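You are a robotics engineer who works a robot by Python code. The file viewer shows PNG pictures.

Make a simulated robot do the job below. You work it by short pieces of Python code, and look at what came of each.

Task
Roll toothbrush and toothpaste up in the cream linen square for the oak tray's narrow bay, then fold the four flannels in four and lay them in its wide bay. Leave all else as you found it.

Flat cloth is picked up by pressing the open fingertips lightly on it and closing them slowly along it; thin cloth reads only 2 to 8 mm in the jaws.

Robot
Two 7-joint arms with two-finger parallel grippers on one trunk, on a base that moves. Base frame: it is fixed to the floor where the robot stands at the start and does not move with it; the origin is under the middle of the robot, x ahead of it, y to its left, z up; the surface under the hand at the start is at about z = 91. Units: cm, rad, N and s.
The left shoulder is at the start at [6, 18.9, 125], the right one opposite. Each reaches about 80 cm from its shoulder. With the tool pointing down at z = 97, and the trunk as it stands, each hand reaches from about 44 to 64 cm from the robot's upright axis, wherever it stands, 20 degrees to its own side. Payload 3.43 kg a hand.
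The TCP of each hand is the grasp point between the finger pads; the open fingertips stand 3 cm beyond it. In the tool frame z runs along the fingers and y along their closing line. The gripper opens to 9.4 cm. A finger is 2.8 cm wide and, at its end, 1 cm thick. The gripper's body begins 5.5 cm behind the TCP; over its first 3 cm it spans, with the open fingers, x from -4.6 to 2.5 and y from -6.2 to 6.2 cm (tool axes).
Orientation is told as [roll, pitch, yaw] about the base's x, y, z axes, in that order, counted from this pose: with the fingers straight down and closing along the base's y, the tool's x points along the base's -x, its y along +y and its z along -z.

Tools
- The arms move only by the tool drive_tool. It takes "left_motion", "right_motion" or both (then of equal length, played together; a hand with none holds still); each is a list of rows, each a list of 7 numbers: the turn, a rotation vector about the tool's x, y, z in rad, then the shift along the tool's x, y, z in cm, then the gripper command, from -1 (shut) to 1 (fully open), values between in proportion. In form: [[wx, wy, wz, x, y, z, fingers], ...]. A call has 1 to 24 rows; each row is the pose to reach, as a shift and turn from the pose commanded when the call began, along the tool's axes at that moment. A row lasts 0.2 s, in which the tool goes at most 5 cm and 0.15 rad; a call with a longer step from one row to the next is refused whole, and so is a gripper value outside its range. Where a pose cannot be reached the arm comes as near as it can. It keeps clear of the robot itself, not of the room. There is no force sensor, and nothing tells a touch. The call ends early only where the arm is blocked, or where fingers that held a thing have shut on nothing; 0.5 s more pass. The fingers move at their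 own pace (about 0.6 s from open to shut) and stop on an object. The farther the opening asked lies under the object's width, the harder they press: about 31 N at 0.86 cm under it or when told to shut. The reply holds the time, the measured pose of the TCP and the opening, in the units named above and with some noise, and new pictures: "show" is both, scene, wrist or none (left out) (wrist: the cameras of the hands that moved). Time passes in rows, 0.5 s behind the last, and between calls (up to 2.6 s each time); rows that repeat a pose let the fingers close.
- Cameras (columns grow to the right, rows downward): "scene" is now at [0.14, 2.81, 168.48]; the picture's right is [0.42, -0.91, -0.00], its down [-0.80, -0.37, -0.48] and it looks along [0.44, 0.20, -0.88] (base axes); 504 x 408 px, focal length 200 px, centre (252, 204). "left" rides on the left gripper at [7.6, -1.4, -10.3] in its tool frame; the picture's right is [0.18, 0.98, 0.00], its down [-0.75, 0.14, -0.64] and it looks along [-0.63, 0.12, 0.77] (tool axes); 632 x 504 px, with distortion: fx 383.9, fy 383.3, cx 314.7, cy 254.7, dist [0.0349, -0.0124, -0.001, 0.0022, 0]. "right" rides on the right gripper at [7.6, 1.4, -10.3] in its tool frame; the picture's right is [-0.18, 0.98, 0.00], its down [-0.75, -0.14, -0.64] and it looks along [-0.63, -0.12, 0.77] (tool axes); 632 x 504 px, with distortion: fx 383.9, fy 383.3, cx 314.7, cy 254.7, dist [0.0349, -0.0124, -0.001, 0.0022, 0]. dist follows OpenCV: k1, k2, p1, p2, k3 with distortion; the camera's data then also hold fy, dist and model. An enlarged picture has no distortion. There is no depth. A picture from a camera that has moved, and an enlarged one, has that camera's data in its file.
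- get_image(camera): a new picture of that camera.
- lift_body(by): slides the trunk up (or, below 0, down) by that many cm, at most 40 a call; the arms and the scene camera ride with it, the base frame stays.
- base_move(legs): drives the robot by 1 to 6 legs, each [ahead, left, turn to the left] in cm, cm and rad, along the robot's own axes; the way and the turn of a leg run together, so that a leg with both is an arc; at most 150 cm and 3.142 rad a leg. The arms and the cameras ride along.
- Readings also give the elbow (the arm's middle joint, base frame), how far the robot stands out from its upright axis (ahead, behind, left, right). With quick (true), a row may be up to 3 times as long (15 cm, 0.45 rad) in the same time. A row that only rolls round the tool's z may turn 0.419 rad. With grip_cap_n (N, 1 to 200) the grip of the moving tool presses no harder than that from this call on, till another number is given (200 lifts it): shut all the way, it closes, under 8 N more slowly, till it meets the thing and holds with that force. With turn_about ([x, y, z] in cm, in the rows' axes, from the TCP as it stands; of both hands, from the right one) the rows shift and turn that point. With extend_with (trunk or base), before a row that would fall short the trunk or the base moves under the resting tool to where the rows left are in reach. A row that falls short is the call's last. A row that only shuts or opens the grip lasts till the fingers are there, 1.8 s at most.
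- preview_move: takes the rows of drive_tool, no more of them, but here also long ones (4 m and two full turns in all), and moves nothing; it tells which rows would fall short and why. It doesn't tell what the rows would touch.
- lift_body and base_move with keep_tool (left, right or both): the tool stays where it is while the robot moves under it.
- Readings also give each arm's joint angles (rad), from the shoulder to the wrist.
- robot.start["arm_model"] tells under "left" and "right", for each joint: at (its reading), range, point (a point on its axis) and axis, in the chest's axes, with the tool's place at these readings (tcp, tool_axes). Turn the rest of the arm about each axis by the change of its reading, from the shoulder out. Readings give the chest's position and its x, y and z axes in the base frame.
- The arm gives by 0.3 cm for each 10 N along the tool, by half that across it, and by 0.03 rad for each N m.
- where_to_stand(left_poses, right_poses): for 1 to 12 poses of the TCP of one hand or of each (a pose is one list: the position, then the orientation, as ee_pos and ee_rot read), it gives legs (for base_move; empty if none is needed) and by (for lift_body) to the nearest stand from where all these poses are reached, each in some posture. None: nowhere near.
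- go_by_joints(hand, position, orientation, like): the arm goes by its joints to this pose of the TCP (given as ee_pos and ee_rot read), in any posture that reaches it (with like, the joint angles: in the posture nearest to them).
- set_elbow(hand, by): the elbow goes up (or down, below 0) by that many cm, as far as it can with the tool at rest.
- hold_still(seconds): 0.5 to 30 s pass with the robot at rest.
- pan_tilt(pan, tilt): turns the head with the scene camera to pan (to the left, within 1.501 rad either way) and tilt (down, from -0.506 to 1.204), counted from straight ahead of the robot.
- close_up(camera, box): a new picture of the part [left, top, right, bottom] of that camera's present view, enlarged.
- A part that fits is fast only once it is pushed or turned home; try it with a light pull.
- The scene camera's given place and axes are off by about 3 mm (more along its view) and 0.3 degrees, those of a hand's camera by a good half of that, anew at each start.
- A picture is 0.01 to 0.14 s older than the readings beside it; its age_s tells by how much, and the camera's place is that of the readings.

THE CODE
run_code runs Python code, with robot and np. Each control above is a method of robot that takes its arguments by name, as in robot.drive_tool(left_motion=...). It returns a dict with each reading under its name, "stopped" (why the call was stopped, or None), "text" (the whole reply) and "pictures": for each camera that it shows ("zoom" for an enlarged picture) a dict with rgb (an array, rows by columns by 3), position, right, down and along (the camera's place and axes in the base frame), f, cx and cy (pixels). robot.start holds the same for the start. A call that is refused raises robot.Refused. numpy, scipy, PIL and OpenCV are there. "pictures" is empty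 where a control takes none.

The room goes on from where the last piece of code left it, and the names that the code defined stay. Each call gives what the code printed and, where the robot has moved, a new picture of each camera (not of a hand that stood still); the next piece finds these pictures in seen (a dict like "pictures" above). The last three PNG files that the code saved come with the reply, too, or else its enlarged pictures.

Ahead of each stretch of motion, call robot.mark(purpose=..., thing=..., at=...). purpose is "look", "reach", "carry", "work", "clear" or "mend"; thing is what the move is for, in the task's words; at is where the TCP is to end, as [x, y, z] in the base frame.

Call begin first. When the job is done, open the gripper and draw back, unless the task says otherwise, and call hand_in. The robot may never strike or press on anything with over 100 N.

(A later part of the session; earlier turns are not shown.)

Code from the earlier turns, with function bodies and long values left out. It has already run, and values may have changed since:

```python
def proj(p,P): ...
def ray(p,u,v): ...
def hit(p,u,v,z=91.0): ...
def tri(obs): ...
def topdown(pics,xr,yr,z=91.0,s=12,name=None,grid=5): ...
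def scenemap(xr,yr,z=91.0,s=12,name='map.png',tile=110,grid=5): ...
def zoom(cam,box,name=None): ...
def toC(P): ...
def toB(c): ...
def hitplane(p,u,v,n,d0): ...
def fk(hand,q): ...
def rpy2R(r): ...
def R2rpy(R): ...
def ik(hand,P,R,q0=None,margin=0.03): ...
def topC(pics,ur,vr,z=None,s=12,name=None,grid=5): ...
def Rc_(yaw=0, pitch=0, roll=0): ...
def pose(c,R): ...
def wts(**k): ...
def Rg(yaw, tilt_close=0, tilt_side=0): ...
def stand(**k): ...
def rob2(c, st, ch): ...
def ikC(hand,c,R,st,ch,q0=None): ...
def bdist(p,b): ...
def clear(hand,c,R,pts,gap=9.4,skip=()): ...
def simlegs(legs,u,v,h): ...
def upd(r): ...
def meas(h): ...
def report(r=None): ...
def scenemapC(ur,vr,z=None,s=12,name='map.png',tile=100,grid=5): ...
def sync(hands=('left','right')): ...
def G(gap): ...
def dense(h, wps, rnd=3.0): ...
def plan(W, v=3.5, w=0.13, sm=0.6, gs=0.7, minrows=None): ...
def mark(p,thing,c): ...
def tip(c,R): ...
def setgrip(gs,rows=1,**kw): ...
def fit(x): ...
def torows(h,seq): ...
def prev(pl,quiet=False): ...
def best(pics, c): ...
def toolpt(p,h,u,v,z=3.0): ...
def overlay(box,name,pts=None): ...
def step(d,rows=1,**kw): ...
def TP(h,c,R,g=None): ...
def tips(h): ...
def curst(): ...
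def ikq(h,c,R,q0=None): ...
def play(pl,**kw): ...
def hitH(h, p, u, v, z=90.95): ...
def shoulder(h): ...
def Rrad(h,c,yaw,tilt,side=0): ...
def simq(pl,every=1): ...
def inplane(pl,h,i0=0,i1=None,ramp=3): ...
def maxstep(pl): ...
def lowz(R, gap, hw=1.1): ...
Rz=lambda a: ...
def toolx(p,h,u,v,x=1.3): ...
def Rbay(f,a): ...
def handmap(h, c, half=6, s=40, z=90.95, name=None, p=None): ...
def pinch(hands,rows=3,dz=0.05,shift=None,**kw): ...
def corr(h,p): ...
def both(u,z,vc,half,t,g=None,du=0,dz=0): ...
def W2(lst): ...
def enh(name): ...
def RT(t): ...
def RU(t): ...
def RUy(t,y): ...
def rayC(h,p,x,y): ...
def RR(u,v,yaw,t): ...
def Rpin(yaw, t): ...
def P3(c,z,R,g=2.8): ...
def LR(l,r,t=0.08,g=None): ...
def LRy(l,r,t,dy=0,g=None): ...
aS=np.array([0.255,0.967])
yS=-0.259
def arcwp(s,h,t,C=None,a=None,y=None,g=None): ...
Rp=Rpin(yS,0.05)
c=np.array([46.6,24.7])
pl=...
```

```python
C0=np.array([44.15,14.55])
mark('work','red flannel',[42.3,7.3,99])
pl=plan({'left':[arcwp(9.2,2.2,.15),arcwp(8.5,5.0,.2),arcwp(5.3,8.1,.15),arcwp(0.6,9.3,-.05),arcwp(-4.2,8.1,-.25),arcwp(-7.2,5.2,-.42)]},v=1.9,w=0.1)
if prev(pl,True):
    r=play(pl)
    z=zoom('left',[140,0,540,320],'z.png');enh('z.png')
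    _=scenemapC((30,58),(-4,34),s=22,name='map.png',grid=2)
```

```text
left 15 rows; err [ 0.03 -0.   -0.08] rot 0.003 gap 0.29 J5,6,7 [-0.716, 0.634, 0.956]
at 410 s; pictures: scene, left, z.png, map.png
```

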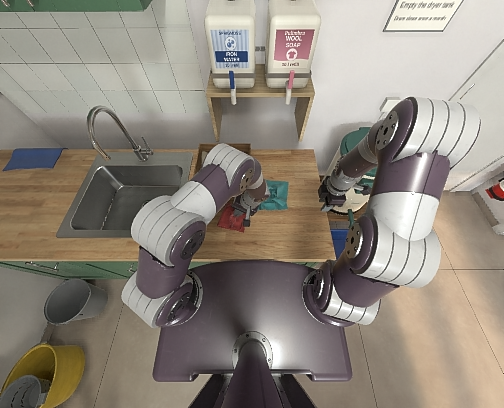

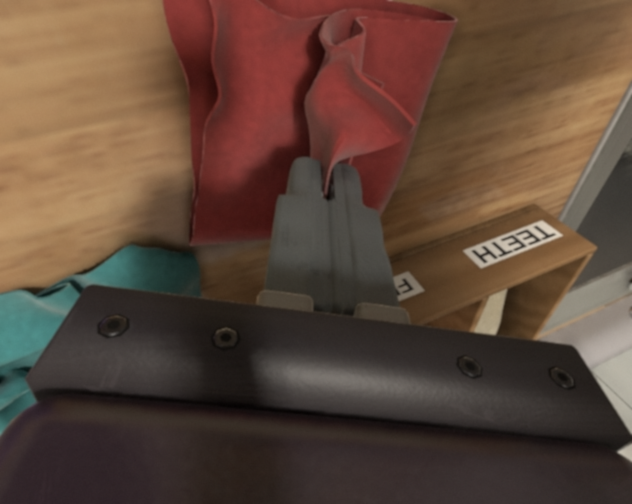

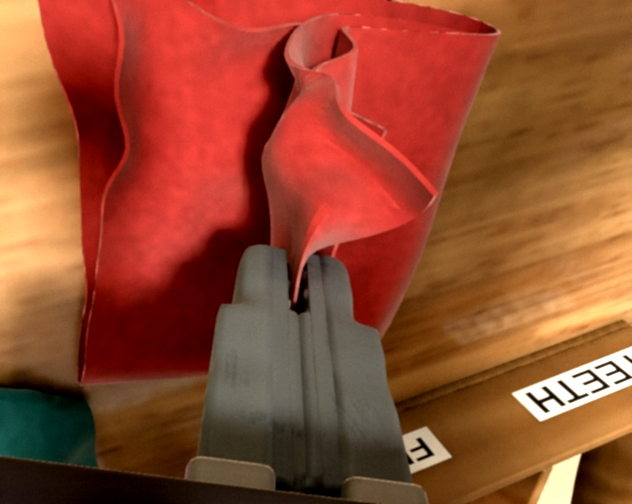

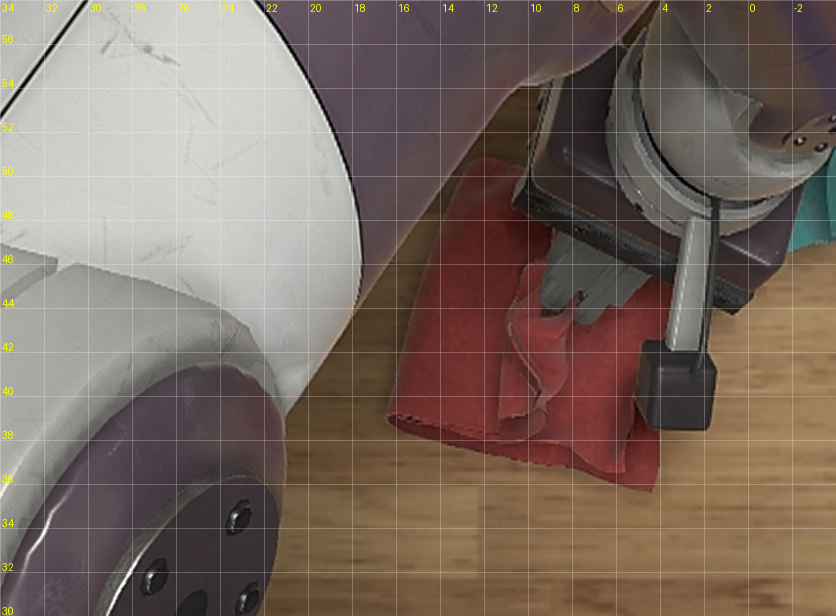

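```python
mark('work','red flannel',[41,3,95])
pl=plan({'left':[arcwp(-9.0,3.7,-.58),arcwp(-10.2,2.0,-.68)]},v=1.2,w=0.08)
if prev(pl,True):
    r=play(pl)
    z=zoom('left',[140,0,540,320],'z.png');enh('z.png')
    _=scenemapC((30,54),(-4,22),s=32,name='map.png',grid=2)
```

```text
left 6 rows; err [-0.08  0.03 -0.06] rot 0.005 gap 0.29 J5,6,7 [-0.759, 0.934, 1.131]
at 411 s; pictures: scene, left, z.png, map.png
```

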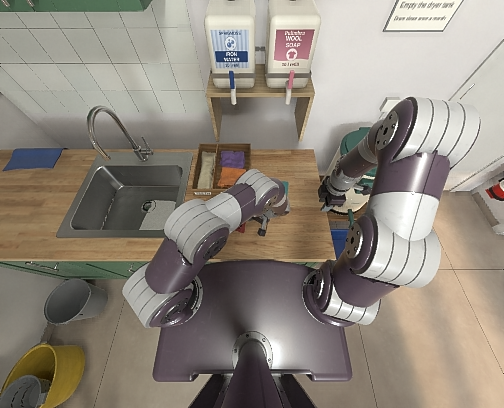

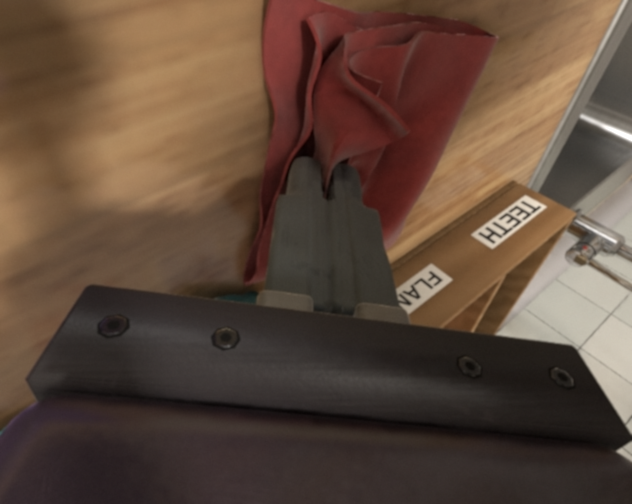

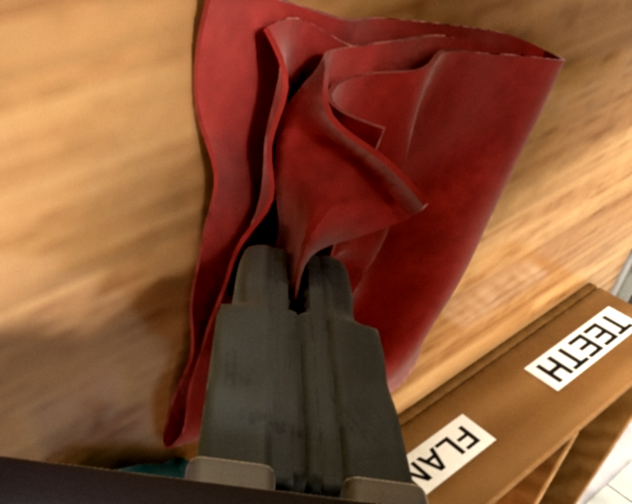

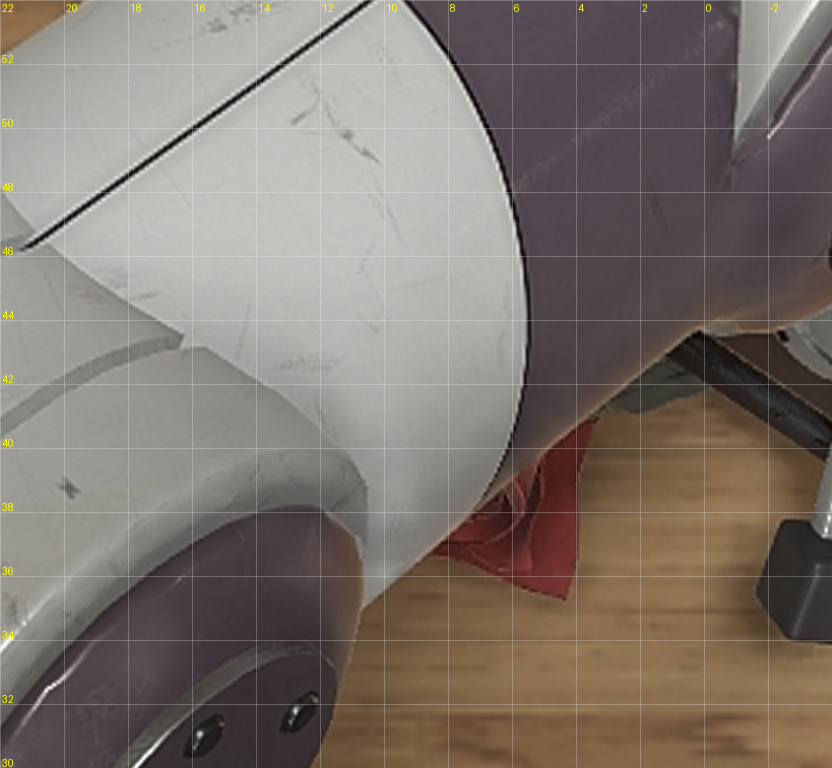

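```python
mark('clear','red flannel',[40,10,103])
pl=plan({'left':[arcwp(-10.8,1.8,-.68),arcwp(-11.2,1.9,-.68,g=G(1.5)),arcwp(-14.2,2.2,-.6,g=G(1.6)),arcwp(-14.5,5.5,-.35,g=G(1.6)),arcwp(-6,9,0,g=G(1.6))]},v=[1,1,1.3,2,3],w=0.12,gs=0.4,minrows=[1,2,1,1,1])
if prev(pl,True):
    r=play(pl)
    z=zoom('left',[80,0,540,367],'z.png');enh('z.png')
    _=scenemapC((30,54),(-4,22),s=32,name='map.png',grid=2)
```

```text
left 12 rows; err [-0.01  0.02  0.  ] rot 0.004 gap 1.54 J5,6,7 [-0.009, 0.396, 0.051]
at 414 s; pictures: scene, left, z.png, map.png
```

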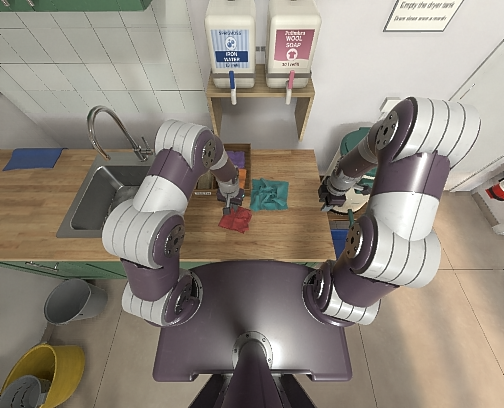

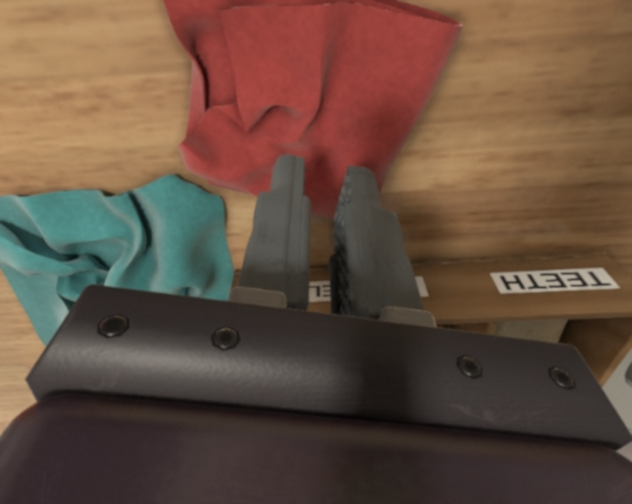

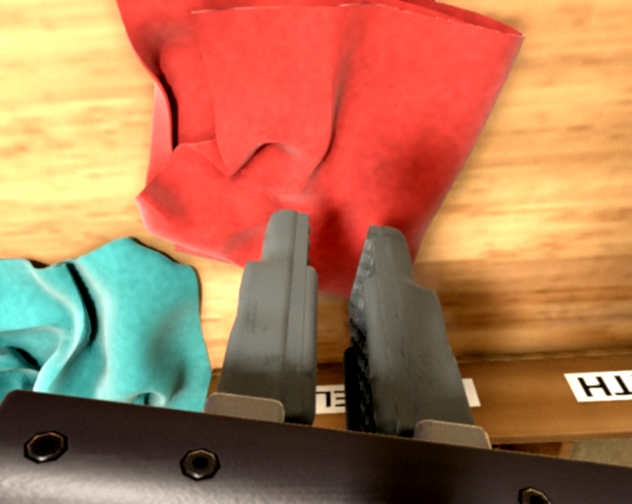

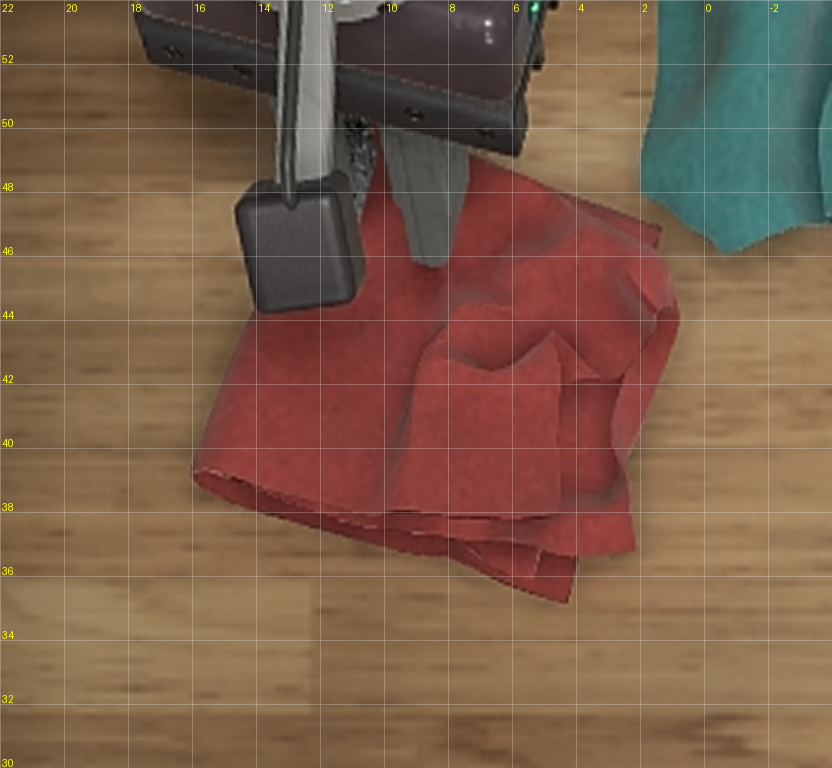

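```python
_=scenemapC((52,88),(-2,32),z=92.5,s=24,name='map.png',grid=2)
zs=zoom('scene',[190,138,256,196],'z2.png')
```

```text
at 414 s; pictures: map.png, z2.png
```

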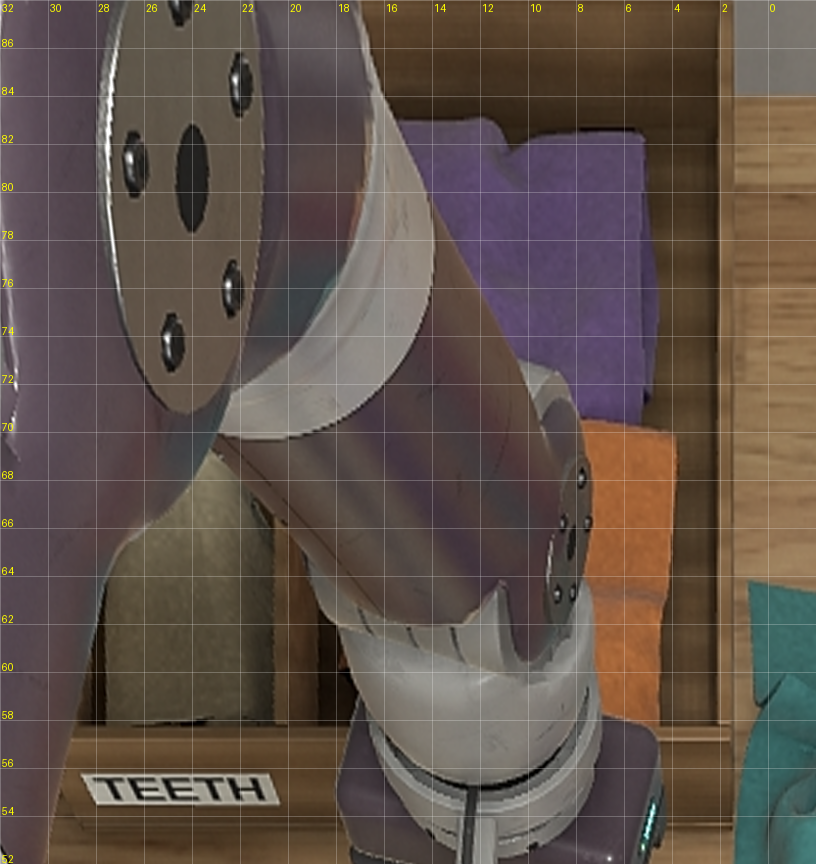

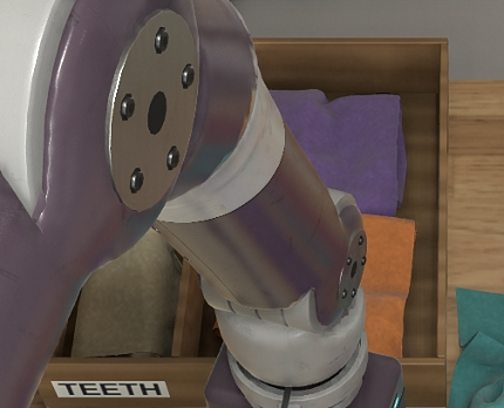

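```python
yP=-0.40;aP=np.array([np.sin(0.40),np.cos(0.40)])
Ed=np.array([44.6,13.75]);c=Ed-1.3*aP
Rp=Rpin(yP,0.13)
mark('reach','red flannel',[c[0],c[1],94.2])
pl=plan({'left':[TP('left',[c[0],c[1],94.3],Rp,G(3.8))]},v=2)
if prev(pl,True):
    r=play(pl)
    handmap('left',(44.5,11),half=8,s=45,z=91.5,name='h1.png')
```

```text
left 5 rows; err [-0.02  0.03 -0.  ] rot 0.004 gap 3.84 J5,6,7 [0.321, 0.4, -0.586]
at 416 s; pictures: scene, left, h1.png
```

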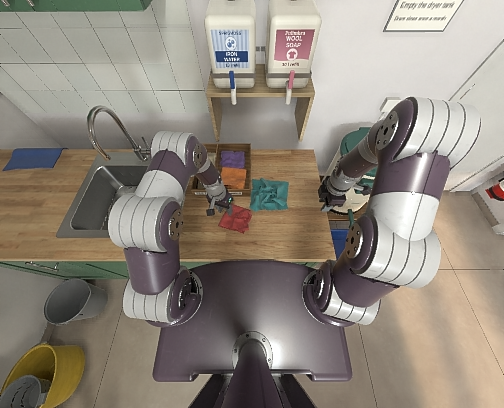

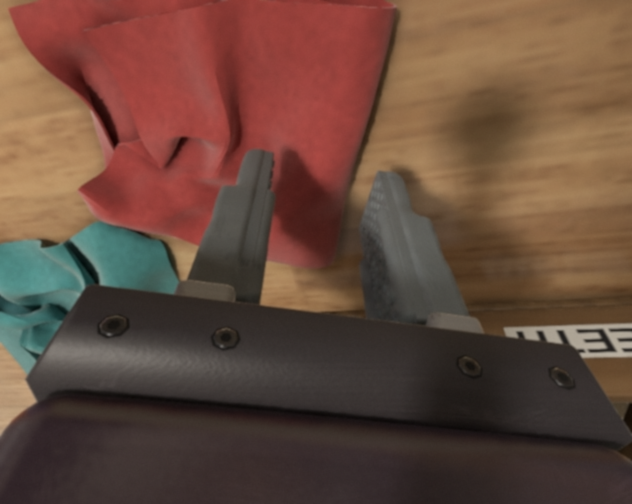

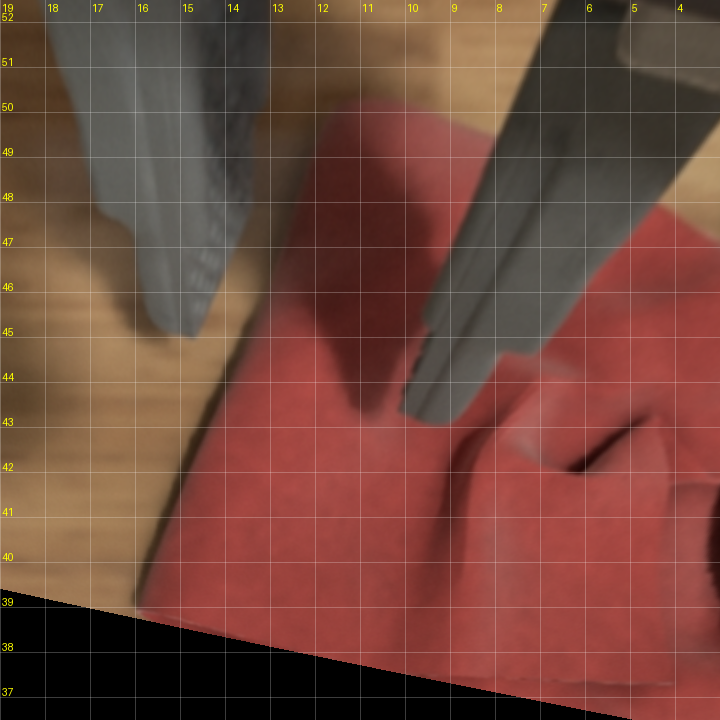

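```python
pl=plan({'left':[TP('left',[c[0],c[1],92.2],Rp,G(3.8)),TP('left',[c[0],c[1],91.05],Rp,G(3.8))]},v=[1.4,0.7])
r=play(pl);print(tips('left'))
mark('carry','red flannel',[43.5,11.1,94])
r=pinch(['left'],rows=4,dz=-0.05,shift={'left':[-1.3*aP[0],-1.3*aP[1],0]},grip_cap_n=40)
z=zoom('left',[230,60,440,230],'z.png');enh('z.png');print(tips('left'))
zs=zoom('scene',[210,198,256,236],'z2.png');enh('z2.png')
```

```text
left 5 rows; err [-0.04  0.02  0.14] rot 0.006 gap 3.81 J5,6,7 [0.349, 0.358, -0.616]
[44.06 12.59 91.18]
left 5 rows; err [-0.01  0.12  0.21] rot 0.006 gap 0.48 J5,6,7 [0.365, 0.346, -0.6]
[43.59 11.49 91.2 ]
at 418 s; pictures: scene, left, z.png, z2.png
```

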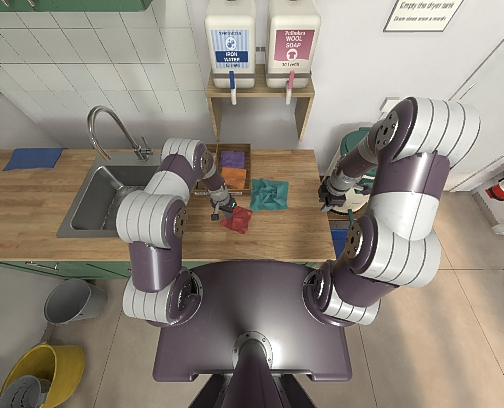

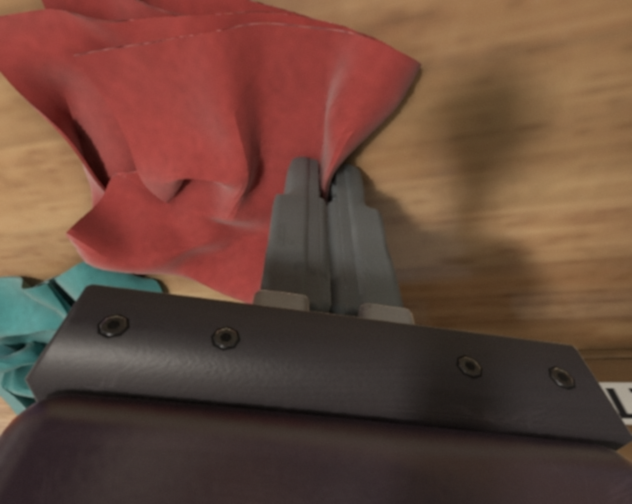

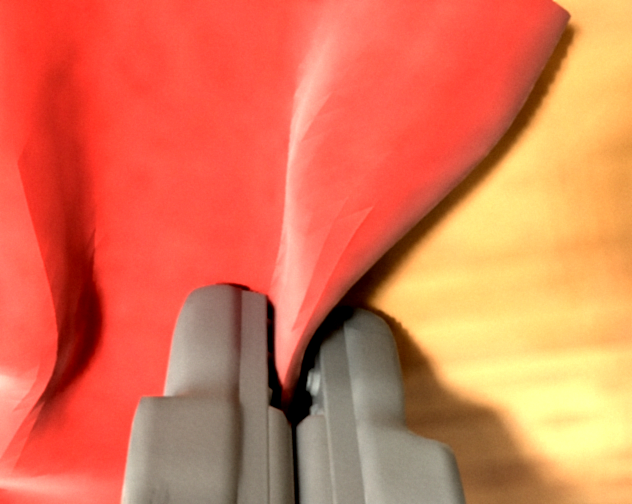

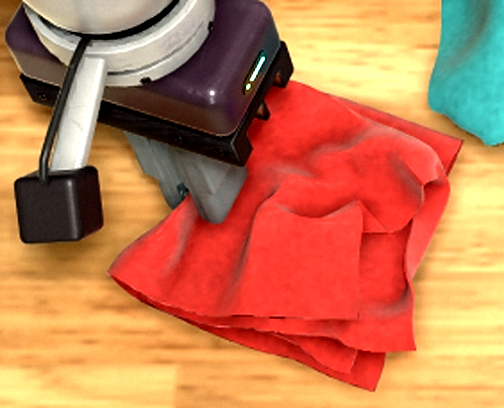

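```python
mark('carry','red flannel',[47,9,112])
pl=plan({'left':[TP('left',[43.4,10.9,95],Rpin(yP,0.13)),TP('left',[43,9,101],Rpin(-0.3,0.05)),TP('left',[47,9,109],Rc_(-0.1,0.05))]},v=[1.5,2,2.5])
if prev(pl,True):
    r=play(pl)
    z=zoom('left',[160,0,500,270],'z.png');enh('z.png')
    zs=zoom('scene',[205,170,265,218],'z2.png');enh('z2.png')
```

```text
left 11 rows; err [-0.    0.1  -0.03] rot 0.004 gap 0.35 J5,6,7 [-0.026, 0.618, 0.19]
at 421 s; pictures: scene, left, z.png, z2.png
```

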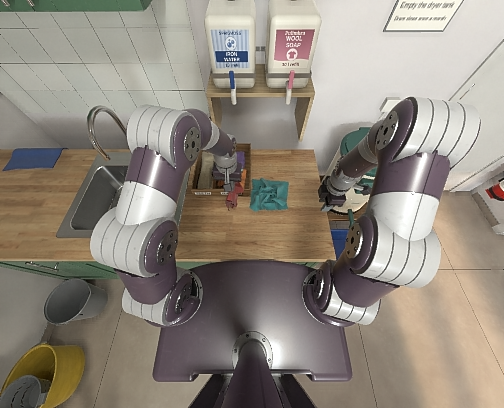

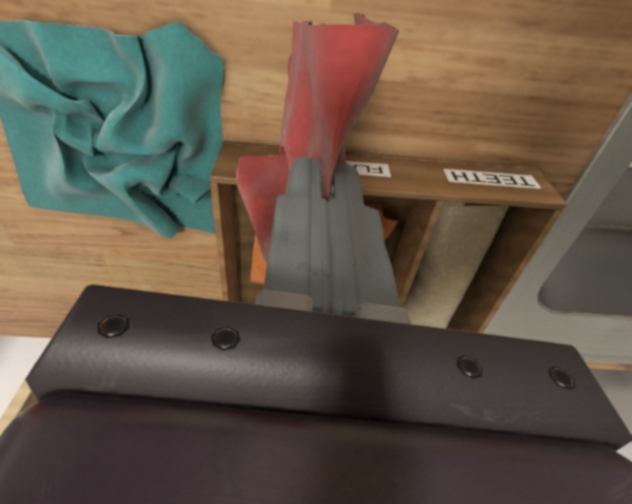

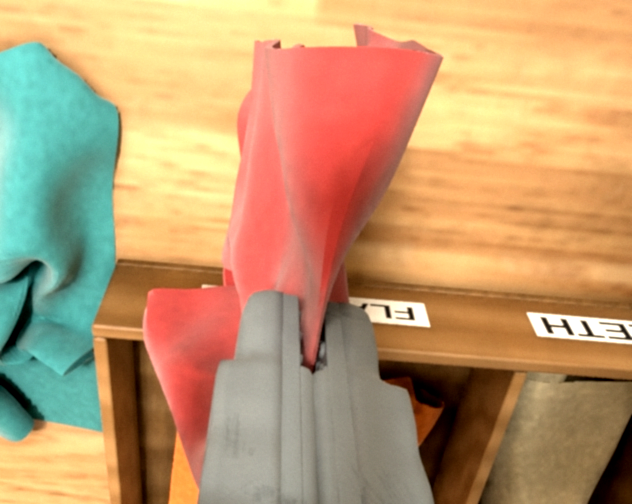

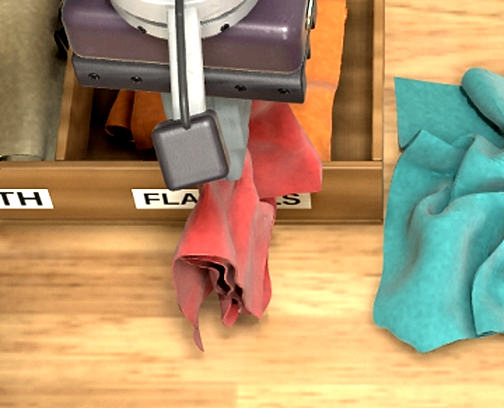

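```python
zl=corr('left',z);T=tips('left');print(T)
for nm,a,b in [('B',(203,352),(355,27)),('top',(262,318),(257,42)),('far',(320,190),(150,290)),('spine near',(174,262),(442,57))]:
    X,e=tri([(zs,*a),(zl,*b)]);print(nm,toC(X),toC(X)-T,e)
```

```text
[ 47.01   9.11 108.97]
B [43.59 10.7  95.63] [ -3.42   1.59 -13.34] [array([ 2.8, -0.1]), array([ 4.7, -0. ])]
top [43.46  7.53 99.53] [-3.55 -1.57 -9.45] [array([-1.1,  0.4]), array([-2. ,  0.7])]
far [ 50.22   4.64 101.1 ] [ 3.21 -4.47 -7.87] [array([ 0.4, -1.5]), array([ 0.9, -2.4])]
spine near [ 41.45  10.79 108.5 ] [-5.56  1.68 -0.48] [array([-1.1, -0.2]), array([-2.7, -0.8])]
at 421 s; pictures: none, as the robot has not moved
```

```python
mark('carry','red flannel',[67,10.5,112])
pl=plan({'left':[TP('left',[51,10,112.5],Rrad('left',[51,10],0.55,0.12)),TP('left',[60,10.5,112.5],Rrad('left',[60,10.5],1.2,0.28)),TP('left',[68.5,10.5,108.5],Rrad('left',[68.5,10.5],np.pi/2,0.42))]},v=2.2,w=0.11)
simq(pl,4)
if prev(pl,True):
    r=play(pl)
    z=zoom('left',[160,0,500,270],'z.png');enh('z.png')
    zs=zoom('scene',[200,130,270,186],'z2.png');enh('z2.png')
```

```text
left 0 [ 47.96   9.07 112.46] 0.0 [-0.26  0.39  0.53  1.55 -0.02  0.63  0.22]
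left 4 [ 50.4    9.76 114.7 ] 0.0 [-0.22  0.39  0.49  1.5   0.    0.66  0.58]
left 8 [ 54.49  10.27 115.67] 0.0 [-0.19  0.45  0.45  1.4   0.02  0.66  0.95]
left 12 [ 59.99  10.62 115.49] 0.0 [-0.16  0.58  0.41  1.25  0.01  0.62  1.35]
left 16 [ 67.36  10.67 111.87] 0.0 [-0.14  0.85  0.33  1.    0.01  0.55  1.68]
left 17 [ 68.14  10.68 111.47] 0.0 [-0.14  0.88  0.32  0.97  0.    0.55  1.72]
left 18 rows; err [ 0.03 -0.07 -0.06] rot 0.002 gap 0.32 J5,6,7 [-0.003, 0.538, 1.723]
at 426 s; pictures: scene, left, z.png, z2.png
```

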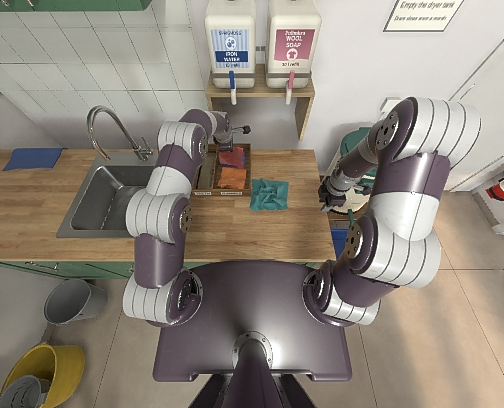

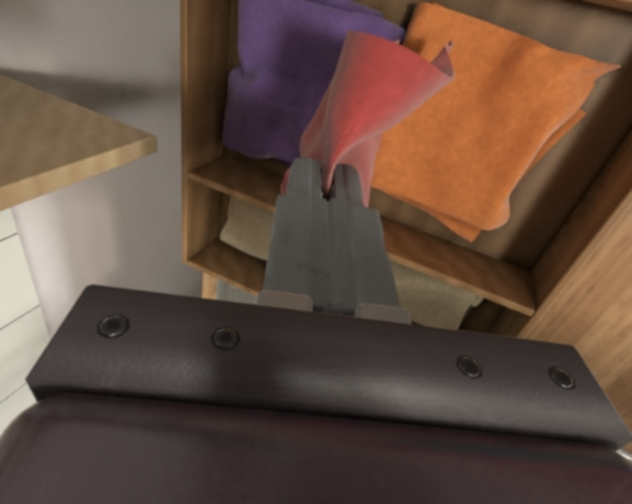

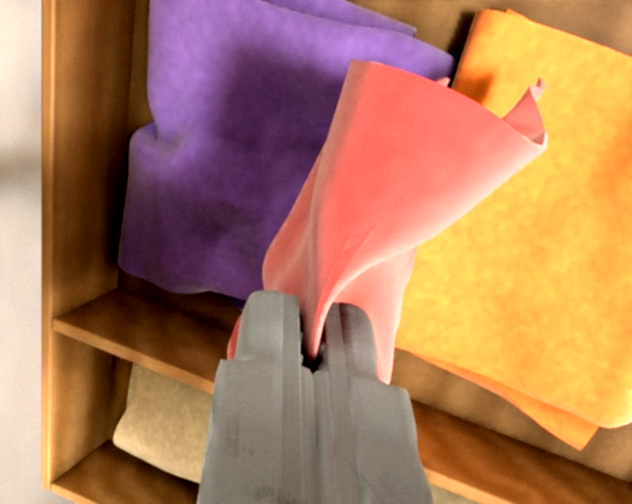

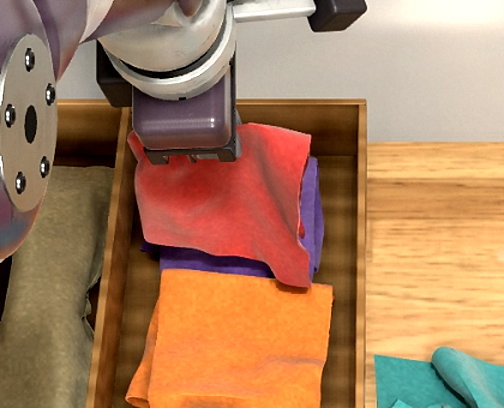

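```python
zl=corr('left',z);T=tips('left');print(T)
for nm,a,b in [('B',(308,288),(540,80)),('or far right',(333,286),(482,11))]:
    X,e=tri([(zs,*a),(zl,*b)]);print(nm,toC(X),toC(X)-T,e)
for zz in(96,97,98,99):
    print(zz,toC(hit(zs,145,245,zz)),toC(hit(zs,200,252,zz)),toC(hit(zs,270,262,zz)))
for zz in (100,102,106,108): print(zz,toC(hit(zs,310,135,zz)),toC(hit(zs,130,135,zz)),toC(hit(zl,545,148,zz)),toC(hit(zl,445,80,zz)))
```

```text
[ 68.54  10.44 108.44]
B [66.8   5.44 96.1 ] [ -1.74  -5.   -12.34] [array([-0.4, -0. ]), array([ 0.5, -0.9])]
or far right [69.68  4.02 92.82] [  1.14  -6.42 -15.63] [array([-2.8,  0. ]), array([ 2.1, -6.9])]
96 [70.72 16.95 96.  ] [70.09 13.05 96.  ] [69.19  8.12 96.  ]
97 [69.85 16.74 97.  ] [69.22 12.89 97.  ] [68.33  8.02 97.  ]
98 [68.97 16.53 98.  ] [68.36 12.73 98.  ] [67.48  7.93 98.  ]
99 [68.1  16.32 99.  ] [67.49 12.57 99.  ] [66.63  7.83 99.  ]
100 [ 77.26   5.37 100.  ] [ 77.24  17.97 100.  ] [ 65.74   6.64 100.  ] [ 68.82   5.74 100.  ]
102 [ 75.24   5.24 102.  ] [ 75.23  17.5  102.  ] [ 65.63   6.36 102.  ] [ 68.43   5.55 102.  ]
106 [ 71.2    4.99 106.  ] [ 71.19  16.56 106.  ] [ 65.41   5.81 106.  ] [ 67.65   5.17 106.  ]
108 [ 69.19   4.86 108.  ] [ 69.18  16.09 108.  ] [ 65.31   5.54 108.  ] [ 67.25   4.98 108.  ]
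at 426 s; pictures: none, as the robot has not moved
```

```python
def LU(u,z,t,v=10.3,g=None): return TP('left',[u,v,z],Rrad('left',[u,v],np.pi/2,t),g)
mark('carry','red flannel',[59,10.3,97.7])
pl=plan({'left':[LU(70.8,106.6,.44),LU(68,103.6,.42),LU(66.3,101.3,.4),LU(64,98.8,.4),LU(61.5,96.5,.4),LU(60.2,95.2,.4)]},v=1.4)
if prev(pl,True):
    r=play(pl)
    z=zoom('left',[100,0,560,366],'z.png');enh('z.png')
    zs=zoom('scene',[200,140,270,196],'z2.png');enh('z2.png')
```

```text
left 15 rows; err [-0.   -0.   -0.09] rot 0.006 gap 0.32 J5,6,7 [-0.012, 0.113, 1.752]
at 430 s; pictures: scene, left, z.png, z2.png
```

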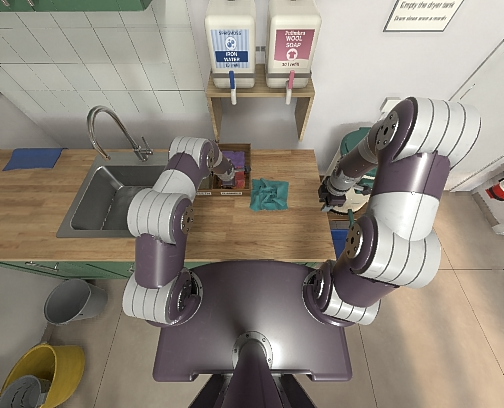

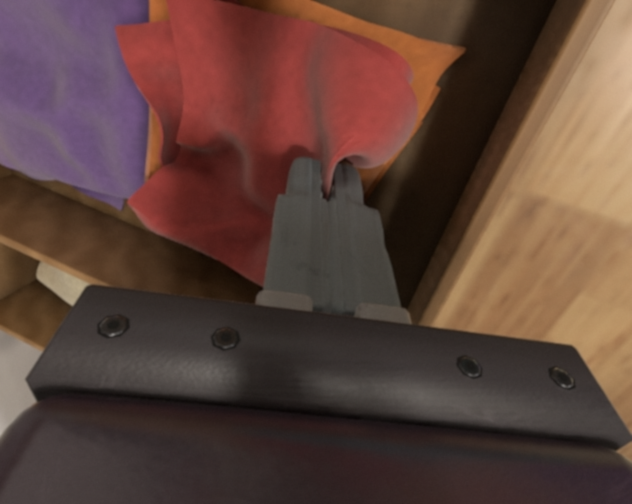

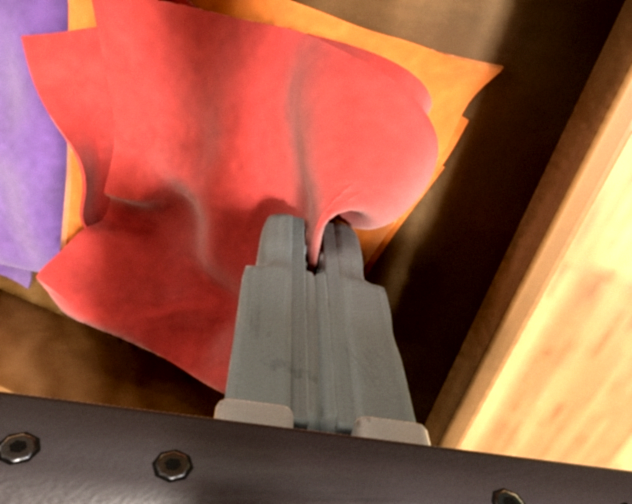

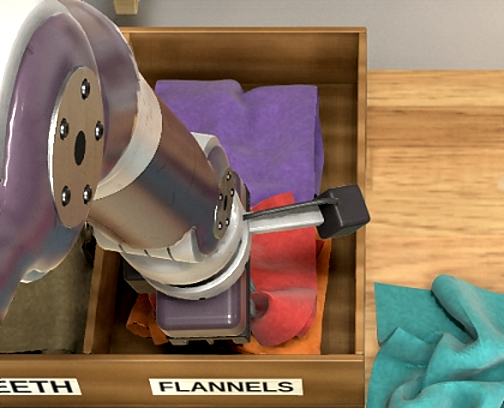

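```python
mark('clear','red flannel',[47,22,110])
pl=plan({'left':[LU(59.5,94.6,.4),LU(59.3,94.8,.4,g=G(2.2)),LU(58.2,97.6,.38,g=G(2.4)),LU(55,103,.25,12,G(2.8)),TP('left',[46,22,107],Rrad('left',[46,22],0.5,0.05),G(2.8))]},v=[1,1,1.5,3,4],gs=0.4,w=0.14,minrows=[1,2,1,1,1])
if prev(pl,True):
    r=play(pl)
    _=scenemapC((52,88),(-2,32),z=93.5,s=24,name='map.png',grid=2)
    zs=zoom('scene',[208,140,256,196],'z2.png');enh('z2.png')
```

```text
left 17 rows; err [ 0.    0.02 -0.08] rot 0.002 gap 2.62 J5,6,7 [0.002, 0.524, 0.435]
at 435 s; pictures: scene, left, map.png, z2.png
```

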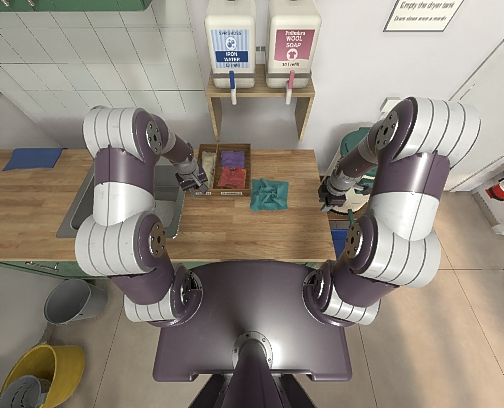

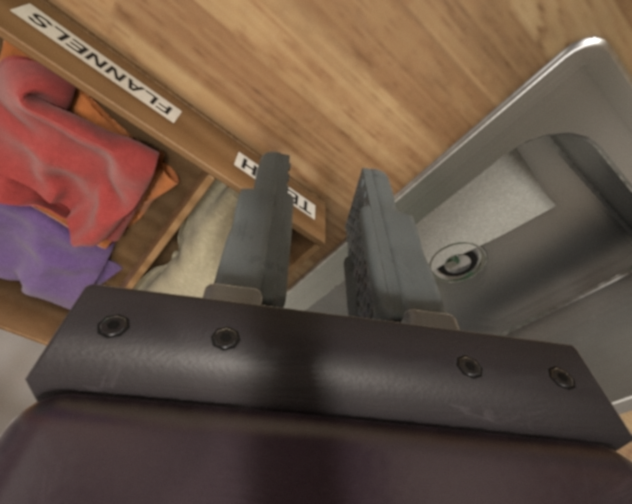

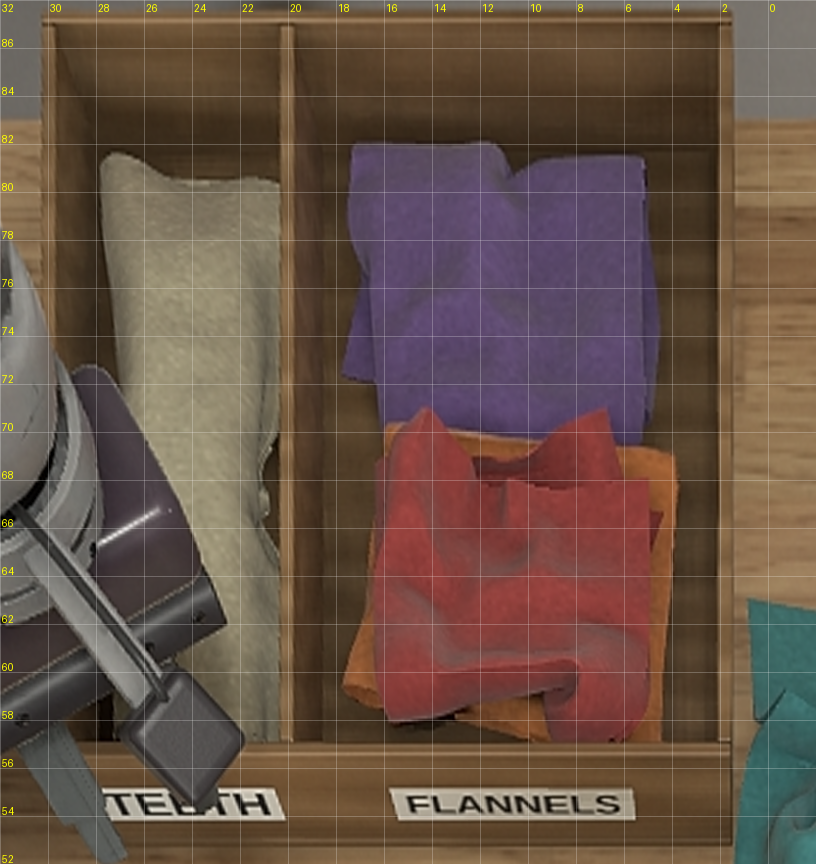

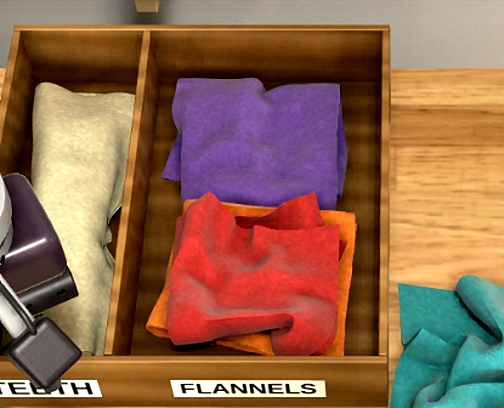

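```python
_=scenemapC((42,70),(-22,6),s=32,name='map.png',grid=2,tile=60)
zs=zoom('scene',[244,172,296,214],'z2.png');enh('z2.png')
z=zoom('right',[80,180,340,350],'z3.png');enh('z3.png')
```

```text
at 435 s; pictures: map.png, z2.png, z3.png
```

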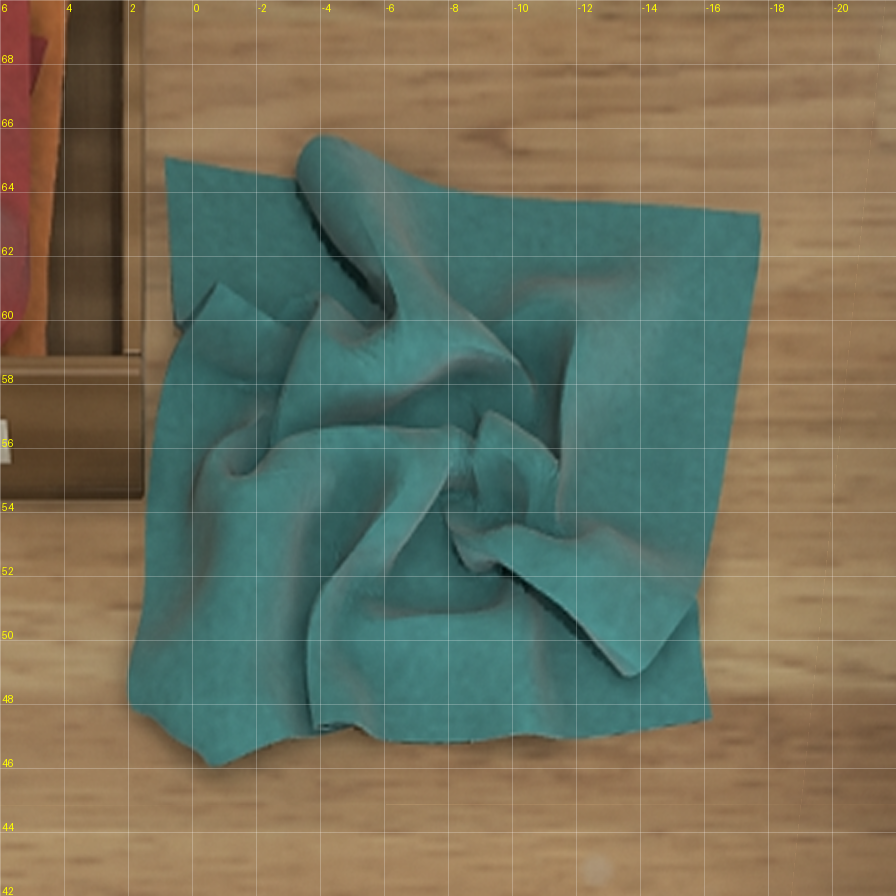

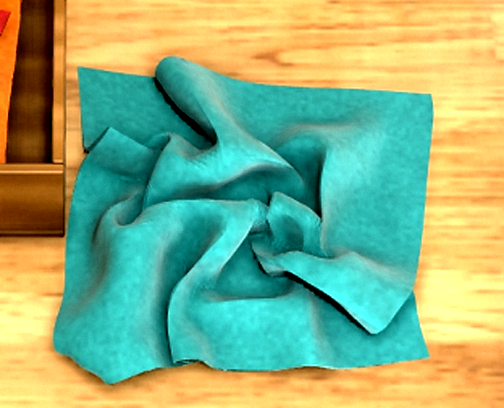

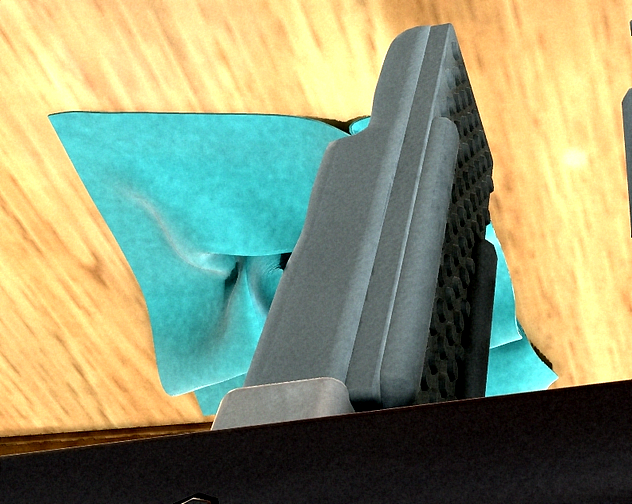

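```python
RLp=Rc_(-np.pi/2-0.14,-0.05);RRp=Rc_(np.pi/2-0.06,-0.05)
cl=[63.7,-1.0];cr=[62.4,-15.9]
mark('reach','teal flannel',[cl[0],cl[1],94])
W={'left':[TP('left',[55,6,104],Rc_(-1.1,0.03),G(2.8)),TP('left',[cl[0]-0.5,cl[1],99],RLp,G(2.8)),TP('left',cl+[93.2],RLp,G(2.8))],
   'right':[TP('right',[54,-21,104],Rc_(np.pi/2,0.0),G(2.8)),TP('right',[cr[0]-0.5,cr[1]-0.5,98],RRp,G(2.8)),TP('right',cr+[93.2],RRp,G(2.8))]}
pl=plan(W,v=[4,3,2],w=0.14)
simq(pl,6)
if prev(pl,True):
    r=play(pl)
    handmap('left',(63.5,-1),half=4,s=60,z=91.0,name='h1.png');handmap('right',(62.5,-16),half=4,s=60,z=91.0,name='h2.png')
```

```text
left 0 [ 47.04  21.4  110.11] 0.0 [0.05 0.35 0.61 1.6  0.   0.53 0.39]
left 6 [ 51.76  13.07 108.55] 0.0 [-0.14  0.56  0.53  1.39 -0.    0.63 -0.24]
left 12 [ 57.55   4.52 106.17] 0.0 [-0.29  0.91  0.35  1.01  0.    0.86 -0.94]
left 18 [64.63 -1.   97.27] 3.16 [-0.34  1.6  -0.22  0.74  0.02  0.93 -1.38]
left 19 [64.7  -1.   96.43] 3.22 [-0.34  1.63 -0.22  0.71  0.02  0.93 -1.38]
right 0 [ 40.38 -25.78 110.85] 0.0 [ 0.22  0.29  0.46  1.95 -0.    0.38 -1.79]
right 6 [ 47.75 -23.19 108.77] 0.0 [ 0.12  0.54  0.39  1.67 -0.01  0.53 -1.69]
right 12 [ 55.7  -20.03 105.73] 0.0 [ 0.03  0.86  0.26  1.3  -0.    0.73 -1.59]
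right 18 [ 62.48 -15.97  96.9 ] 0.33 [-0.04  1.53 -0.22  0.94  0.    0.93 -1.47]
right 19 [ 62.55 -15.9   96.2 ] 0.36 [-0.05  1.55 -0.22  0.92  0.    0.93 -1.47]
20 rows: left hand would fall short: row 15, 16, 17, 18, 19, 20 (row 15: joint 6 at its end (1 is at the shoulder); short by 1.6 cm and 0.07 rad; no clear posture reaches the last pose from here; it does with the base 10.0 cm ahead and 0.0 to the left; it does with the tool turned by [0.017, -0.524, 0.0] rad about the base axes; with extend_with the robot looks for a place from which the rows are in reach)
at 435 s; pictures: scene
```

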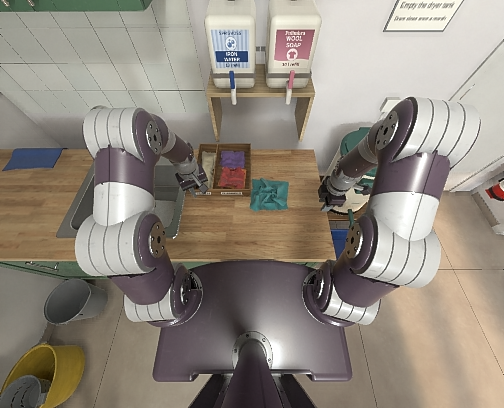

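```python
zs=zoom('scene',[244,192,272,214],'z2.png');enh('z2.png')
RLp=Rc_(-np.pi/2-0.15,0.055);RRp=Rc_(np.pi/2+0.1,0.055)
mark('reach','teal flannel',[47,0.3,94])
W={'left':[TP('left',[46,9,102],Rc_(-1.0,0.05),G(2.8)),TP('left',[46.3,0.8,96.3],RLp,G(2.8))],
   'right':[TP('right',[44,-19,101],Rc_(np.pi/2+0.05,0.05),G(2.8)),TP('right',[46.5,-14.7,95.3],RRp,G(2.8))]}
pl=plan(W,v=[4,3],w=0.14)
if prev(pl,True):
    r=play(pl)
    zl=zoom('left',[180,60,480,300],'z.png');enh('z.png');zr=zoom('right',[150,60,450,300],'z3.png');enh('z3.png')
```

```text
left 18 rows; err [-0.04 -0.03 -0.04] rot 0.005 gap 2.62 J5,6,7 [-0.065, 0.424, -1.203]
right 18 rows; err [-0.09 -0.07 -0.1 ] rot 0.007 gap 2.66 J5,6,7 [-0.023, 0.208, -1.552]
at 439 s; pictures: scene, right, left, z2.png, z.png, z3.png
```

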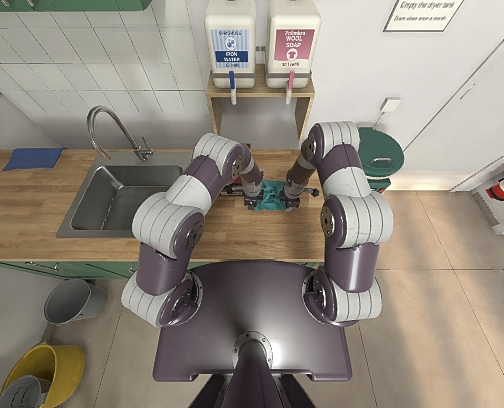

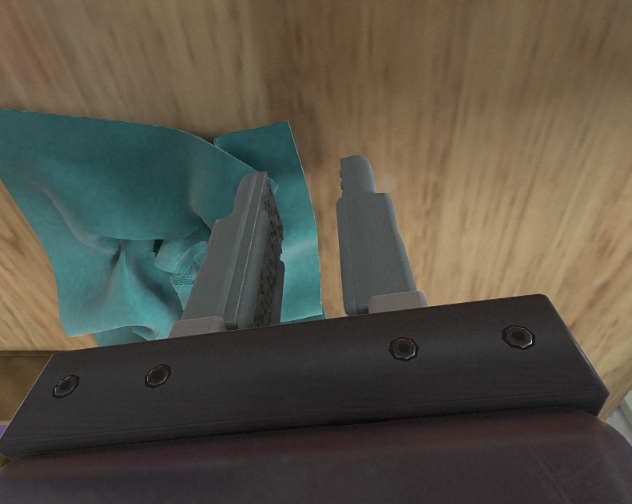

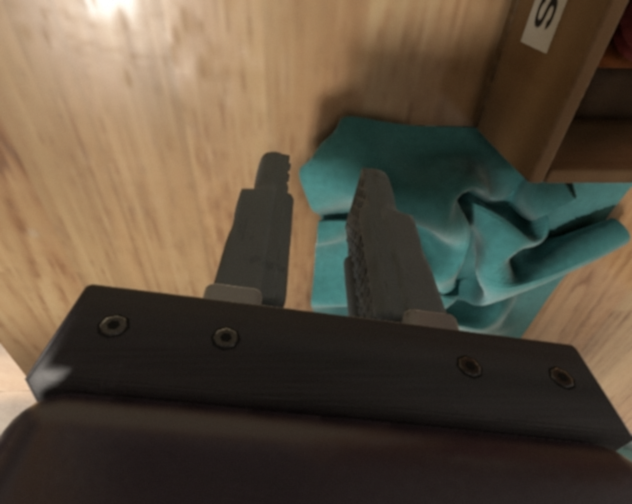

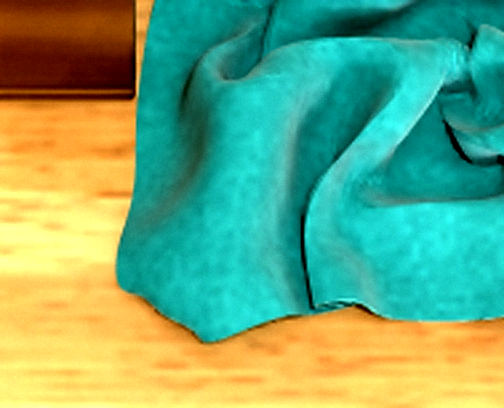

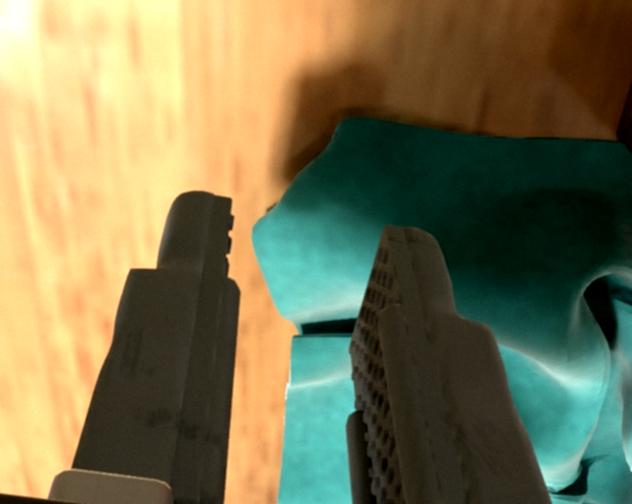

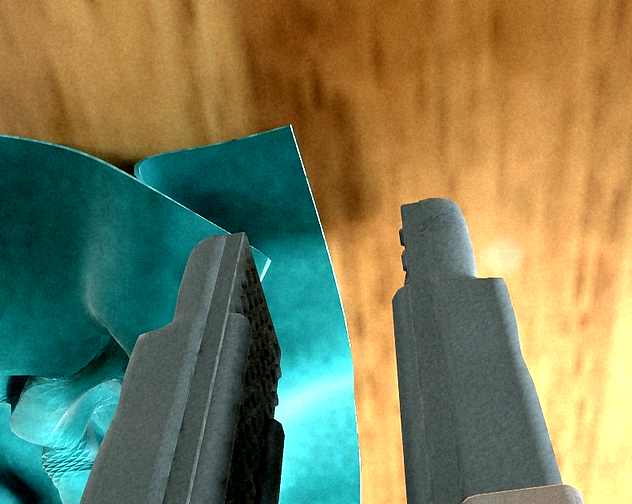

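```python
zlc=corr('left',zl);zrc=corr('right',zr)
for nm,a,b in [('p1',(208,342),(254,235)),('p2',(118,280),(345,119)),('pleat',(312,307),(292,336)),('k',(140,297),(328,145))]:
    X,e=tri([(zs,*a),(zlc,*b)]);print(nm,toC(X),e)
for nm,b in [('corner',(291,125)),('e',(325,255)),('e2',(352,360)),('fold',(138,170))]:
    print(nm,toC(hit(zrc,*b,91.0)))
for zz in(91,92,93,94): print('tip',toC(hit(zrc,270,260,zz)))
zs2=zoom('scene',[244,192,296,226],'z2.png');enh('z2.png')
z=zoom('left',[280,100,380,200],'z.png');enh('z.png')
```

```text
p1 [45.57 -0.7  91.95] [array([ 1.7, -1.7]), array([-1.9, -2.2])]
p2 [47.62  1.96 91.78] [array([-0.2,  0.5]), array([0.5, 0.6])]
pleat [46.63 -3.67 91.99] [array([0. , 0.3]), array([0.3, 0.2])]
k [47.29  1.29 91.45] [array([ 1.1, -0.9]), array([-1. , -1.4])]
corner [ 47.56 -15.93  91.  ]
e [ 47.18 -12.7   91.  ]
e2 [46.8  -9.51 91.  ]
fold [ 51.21 -15.14  91.  ]
tip [ 48.54 -12.65  91.  ]
tip [ 48.32 -13.21  92.  ]
tip [ 48.1  -13.77  93.  ]
tip [ 47.88 -14.33  94.  ]
at 439 s; pictures: z2.png, z.png
```

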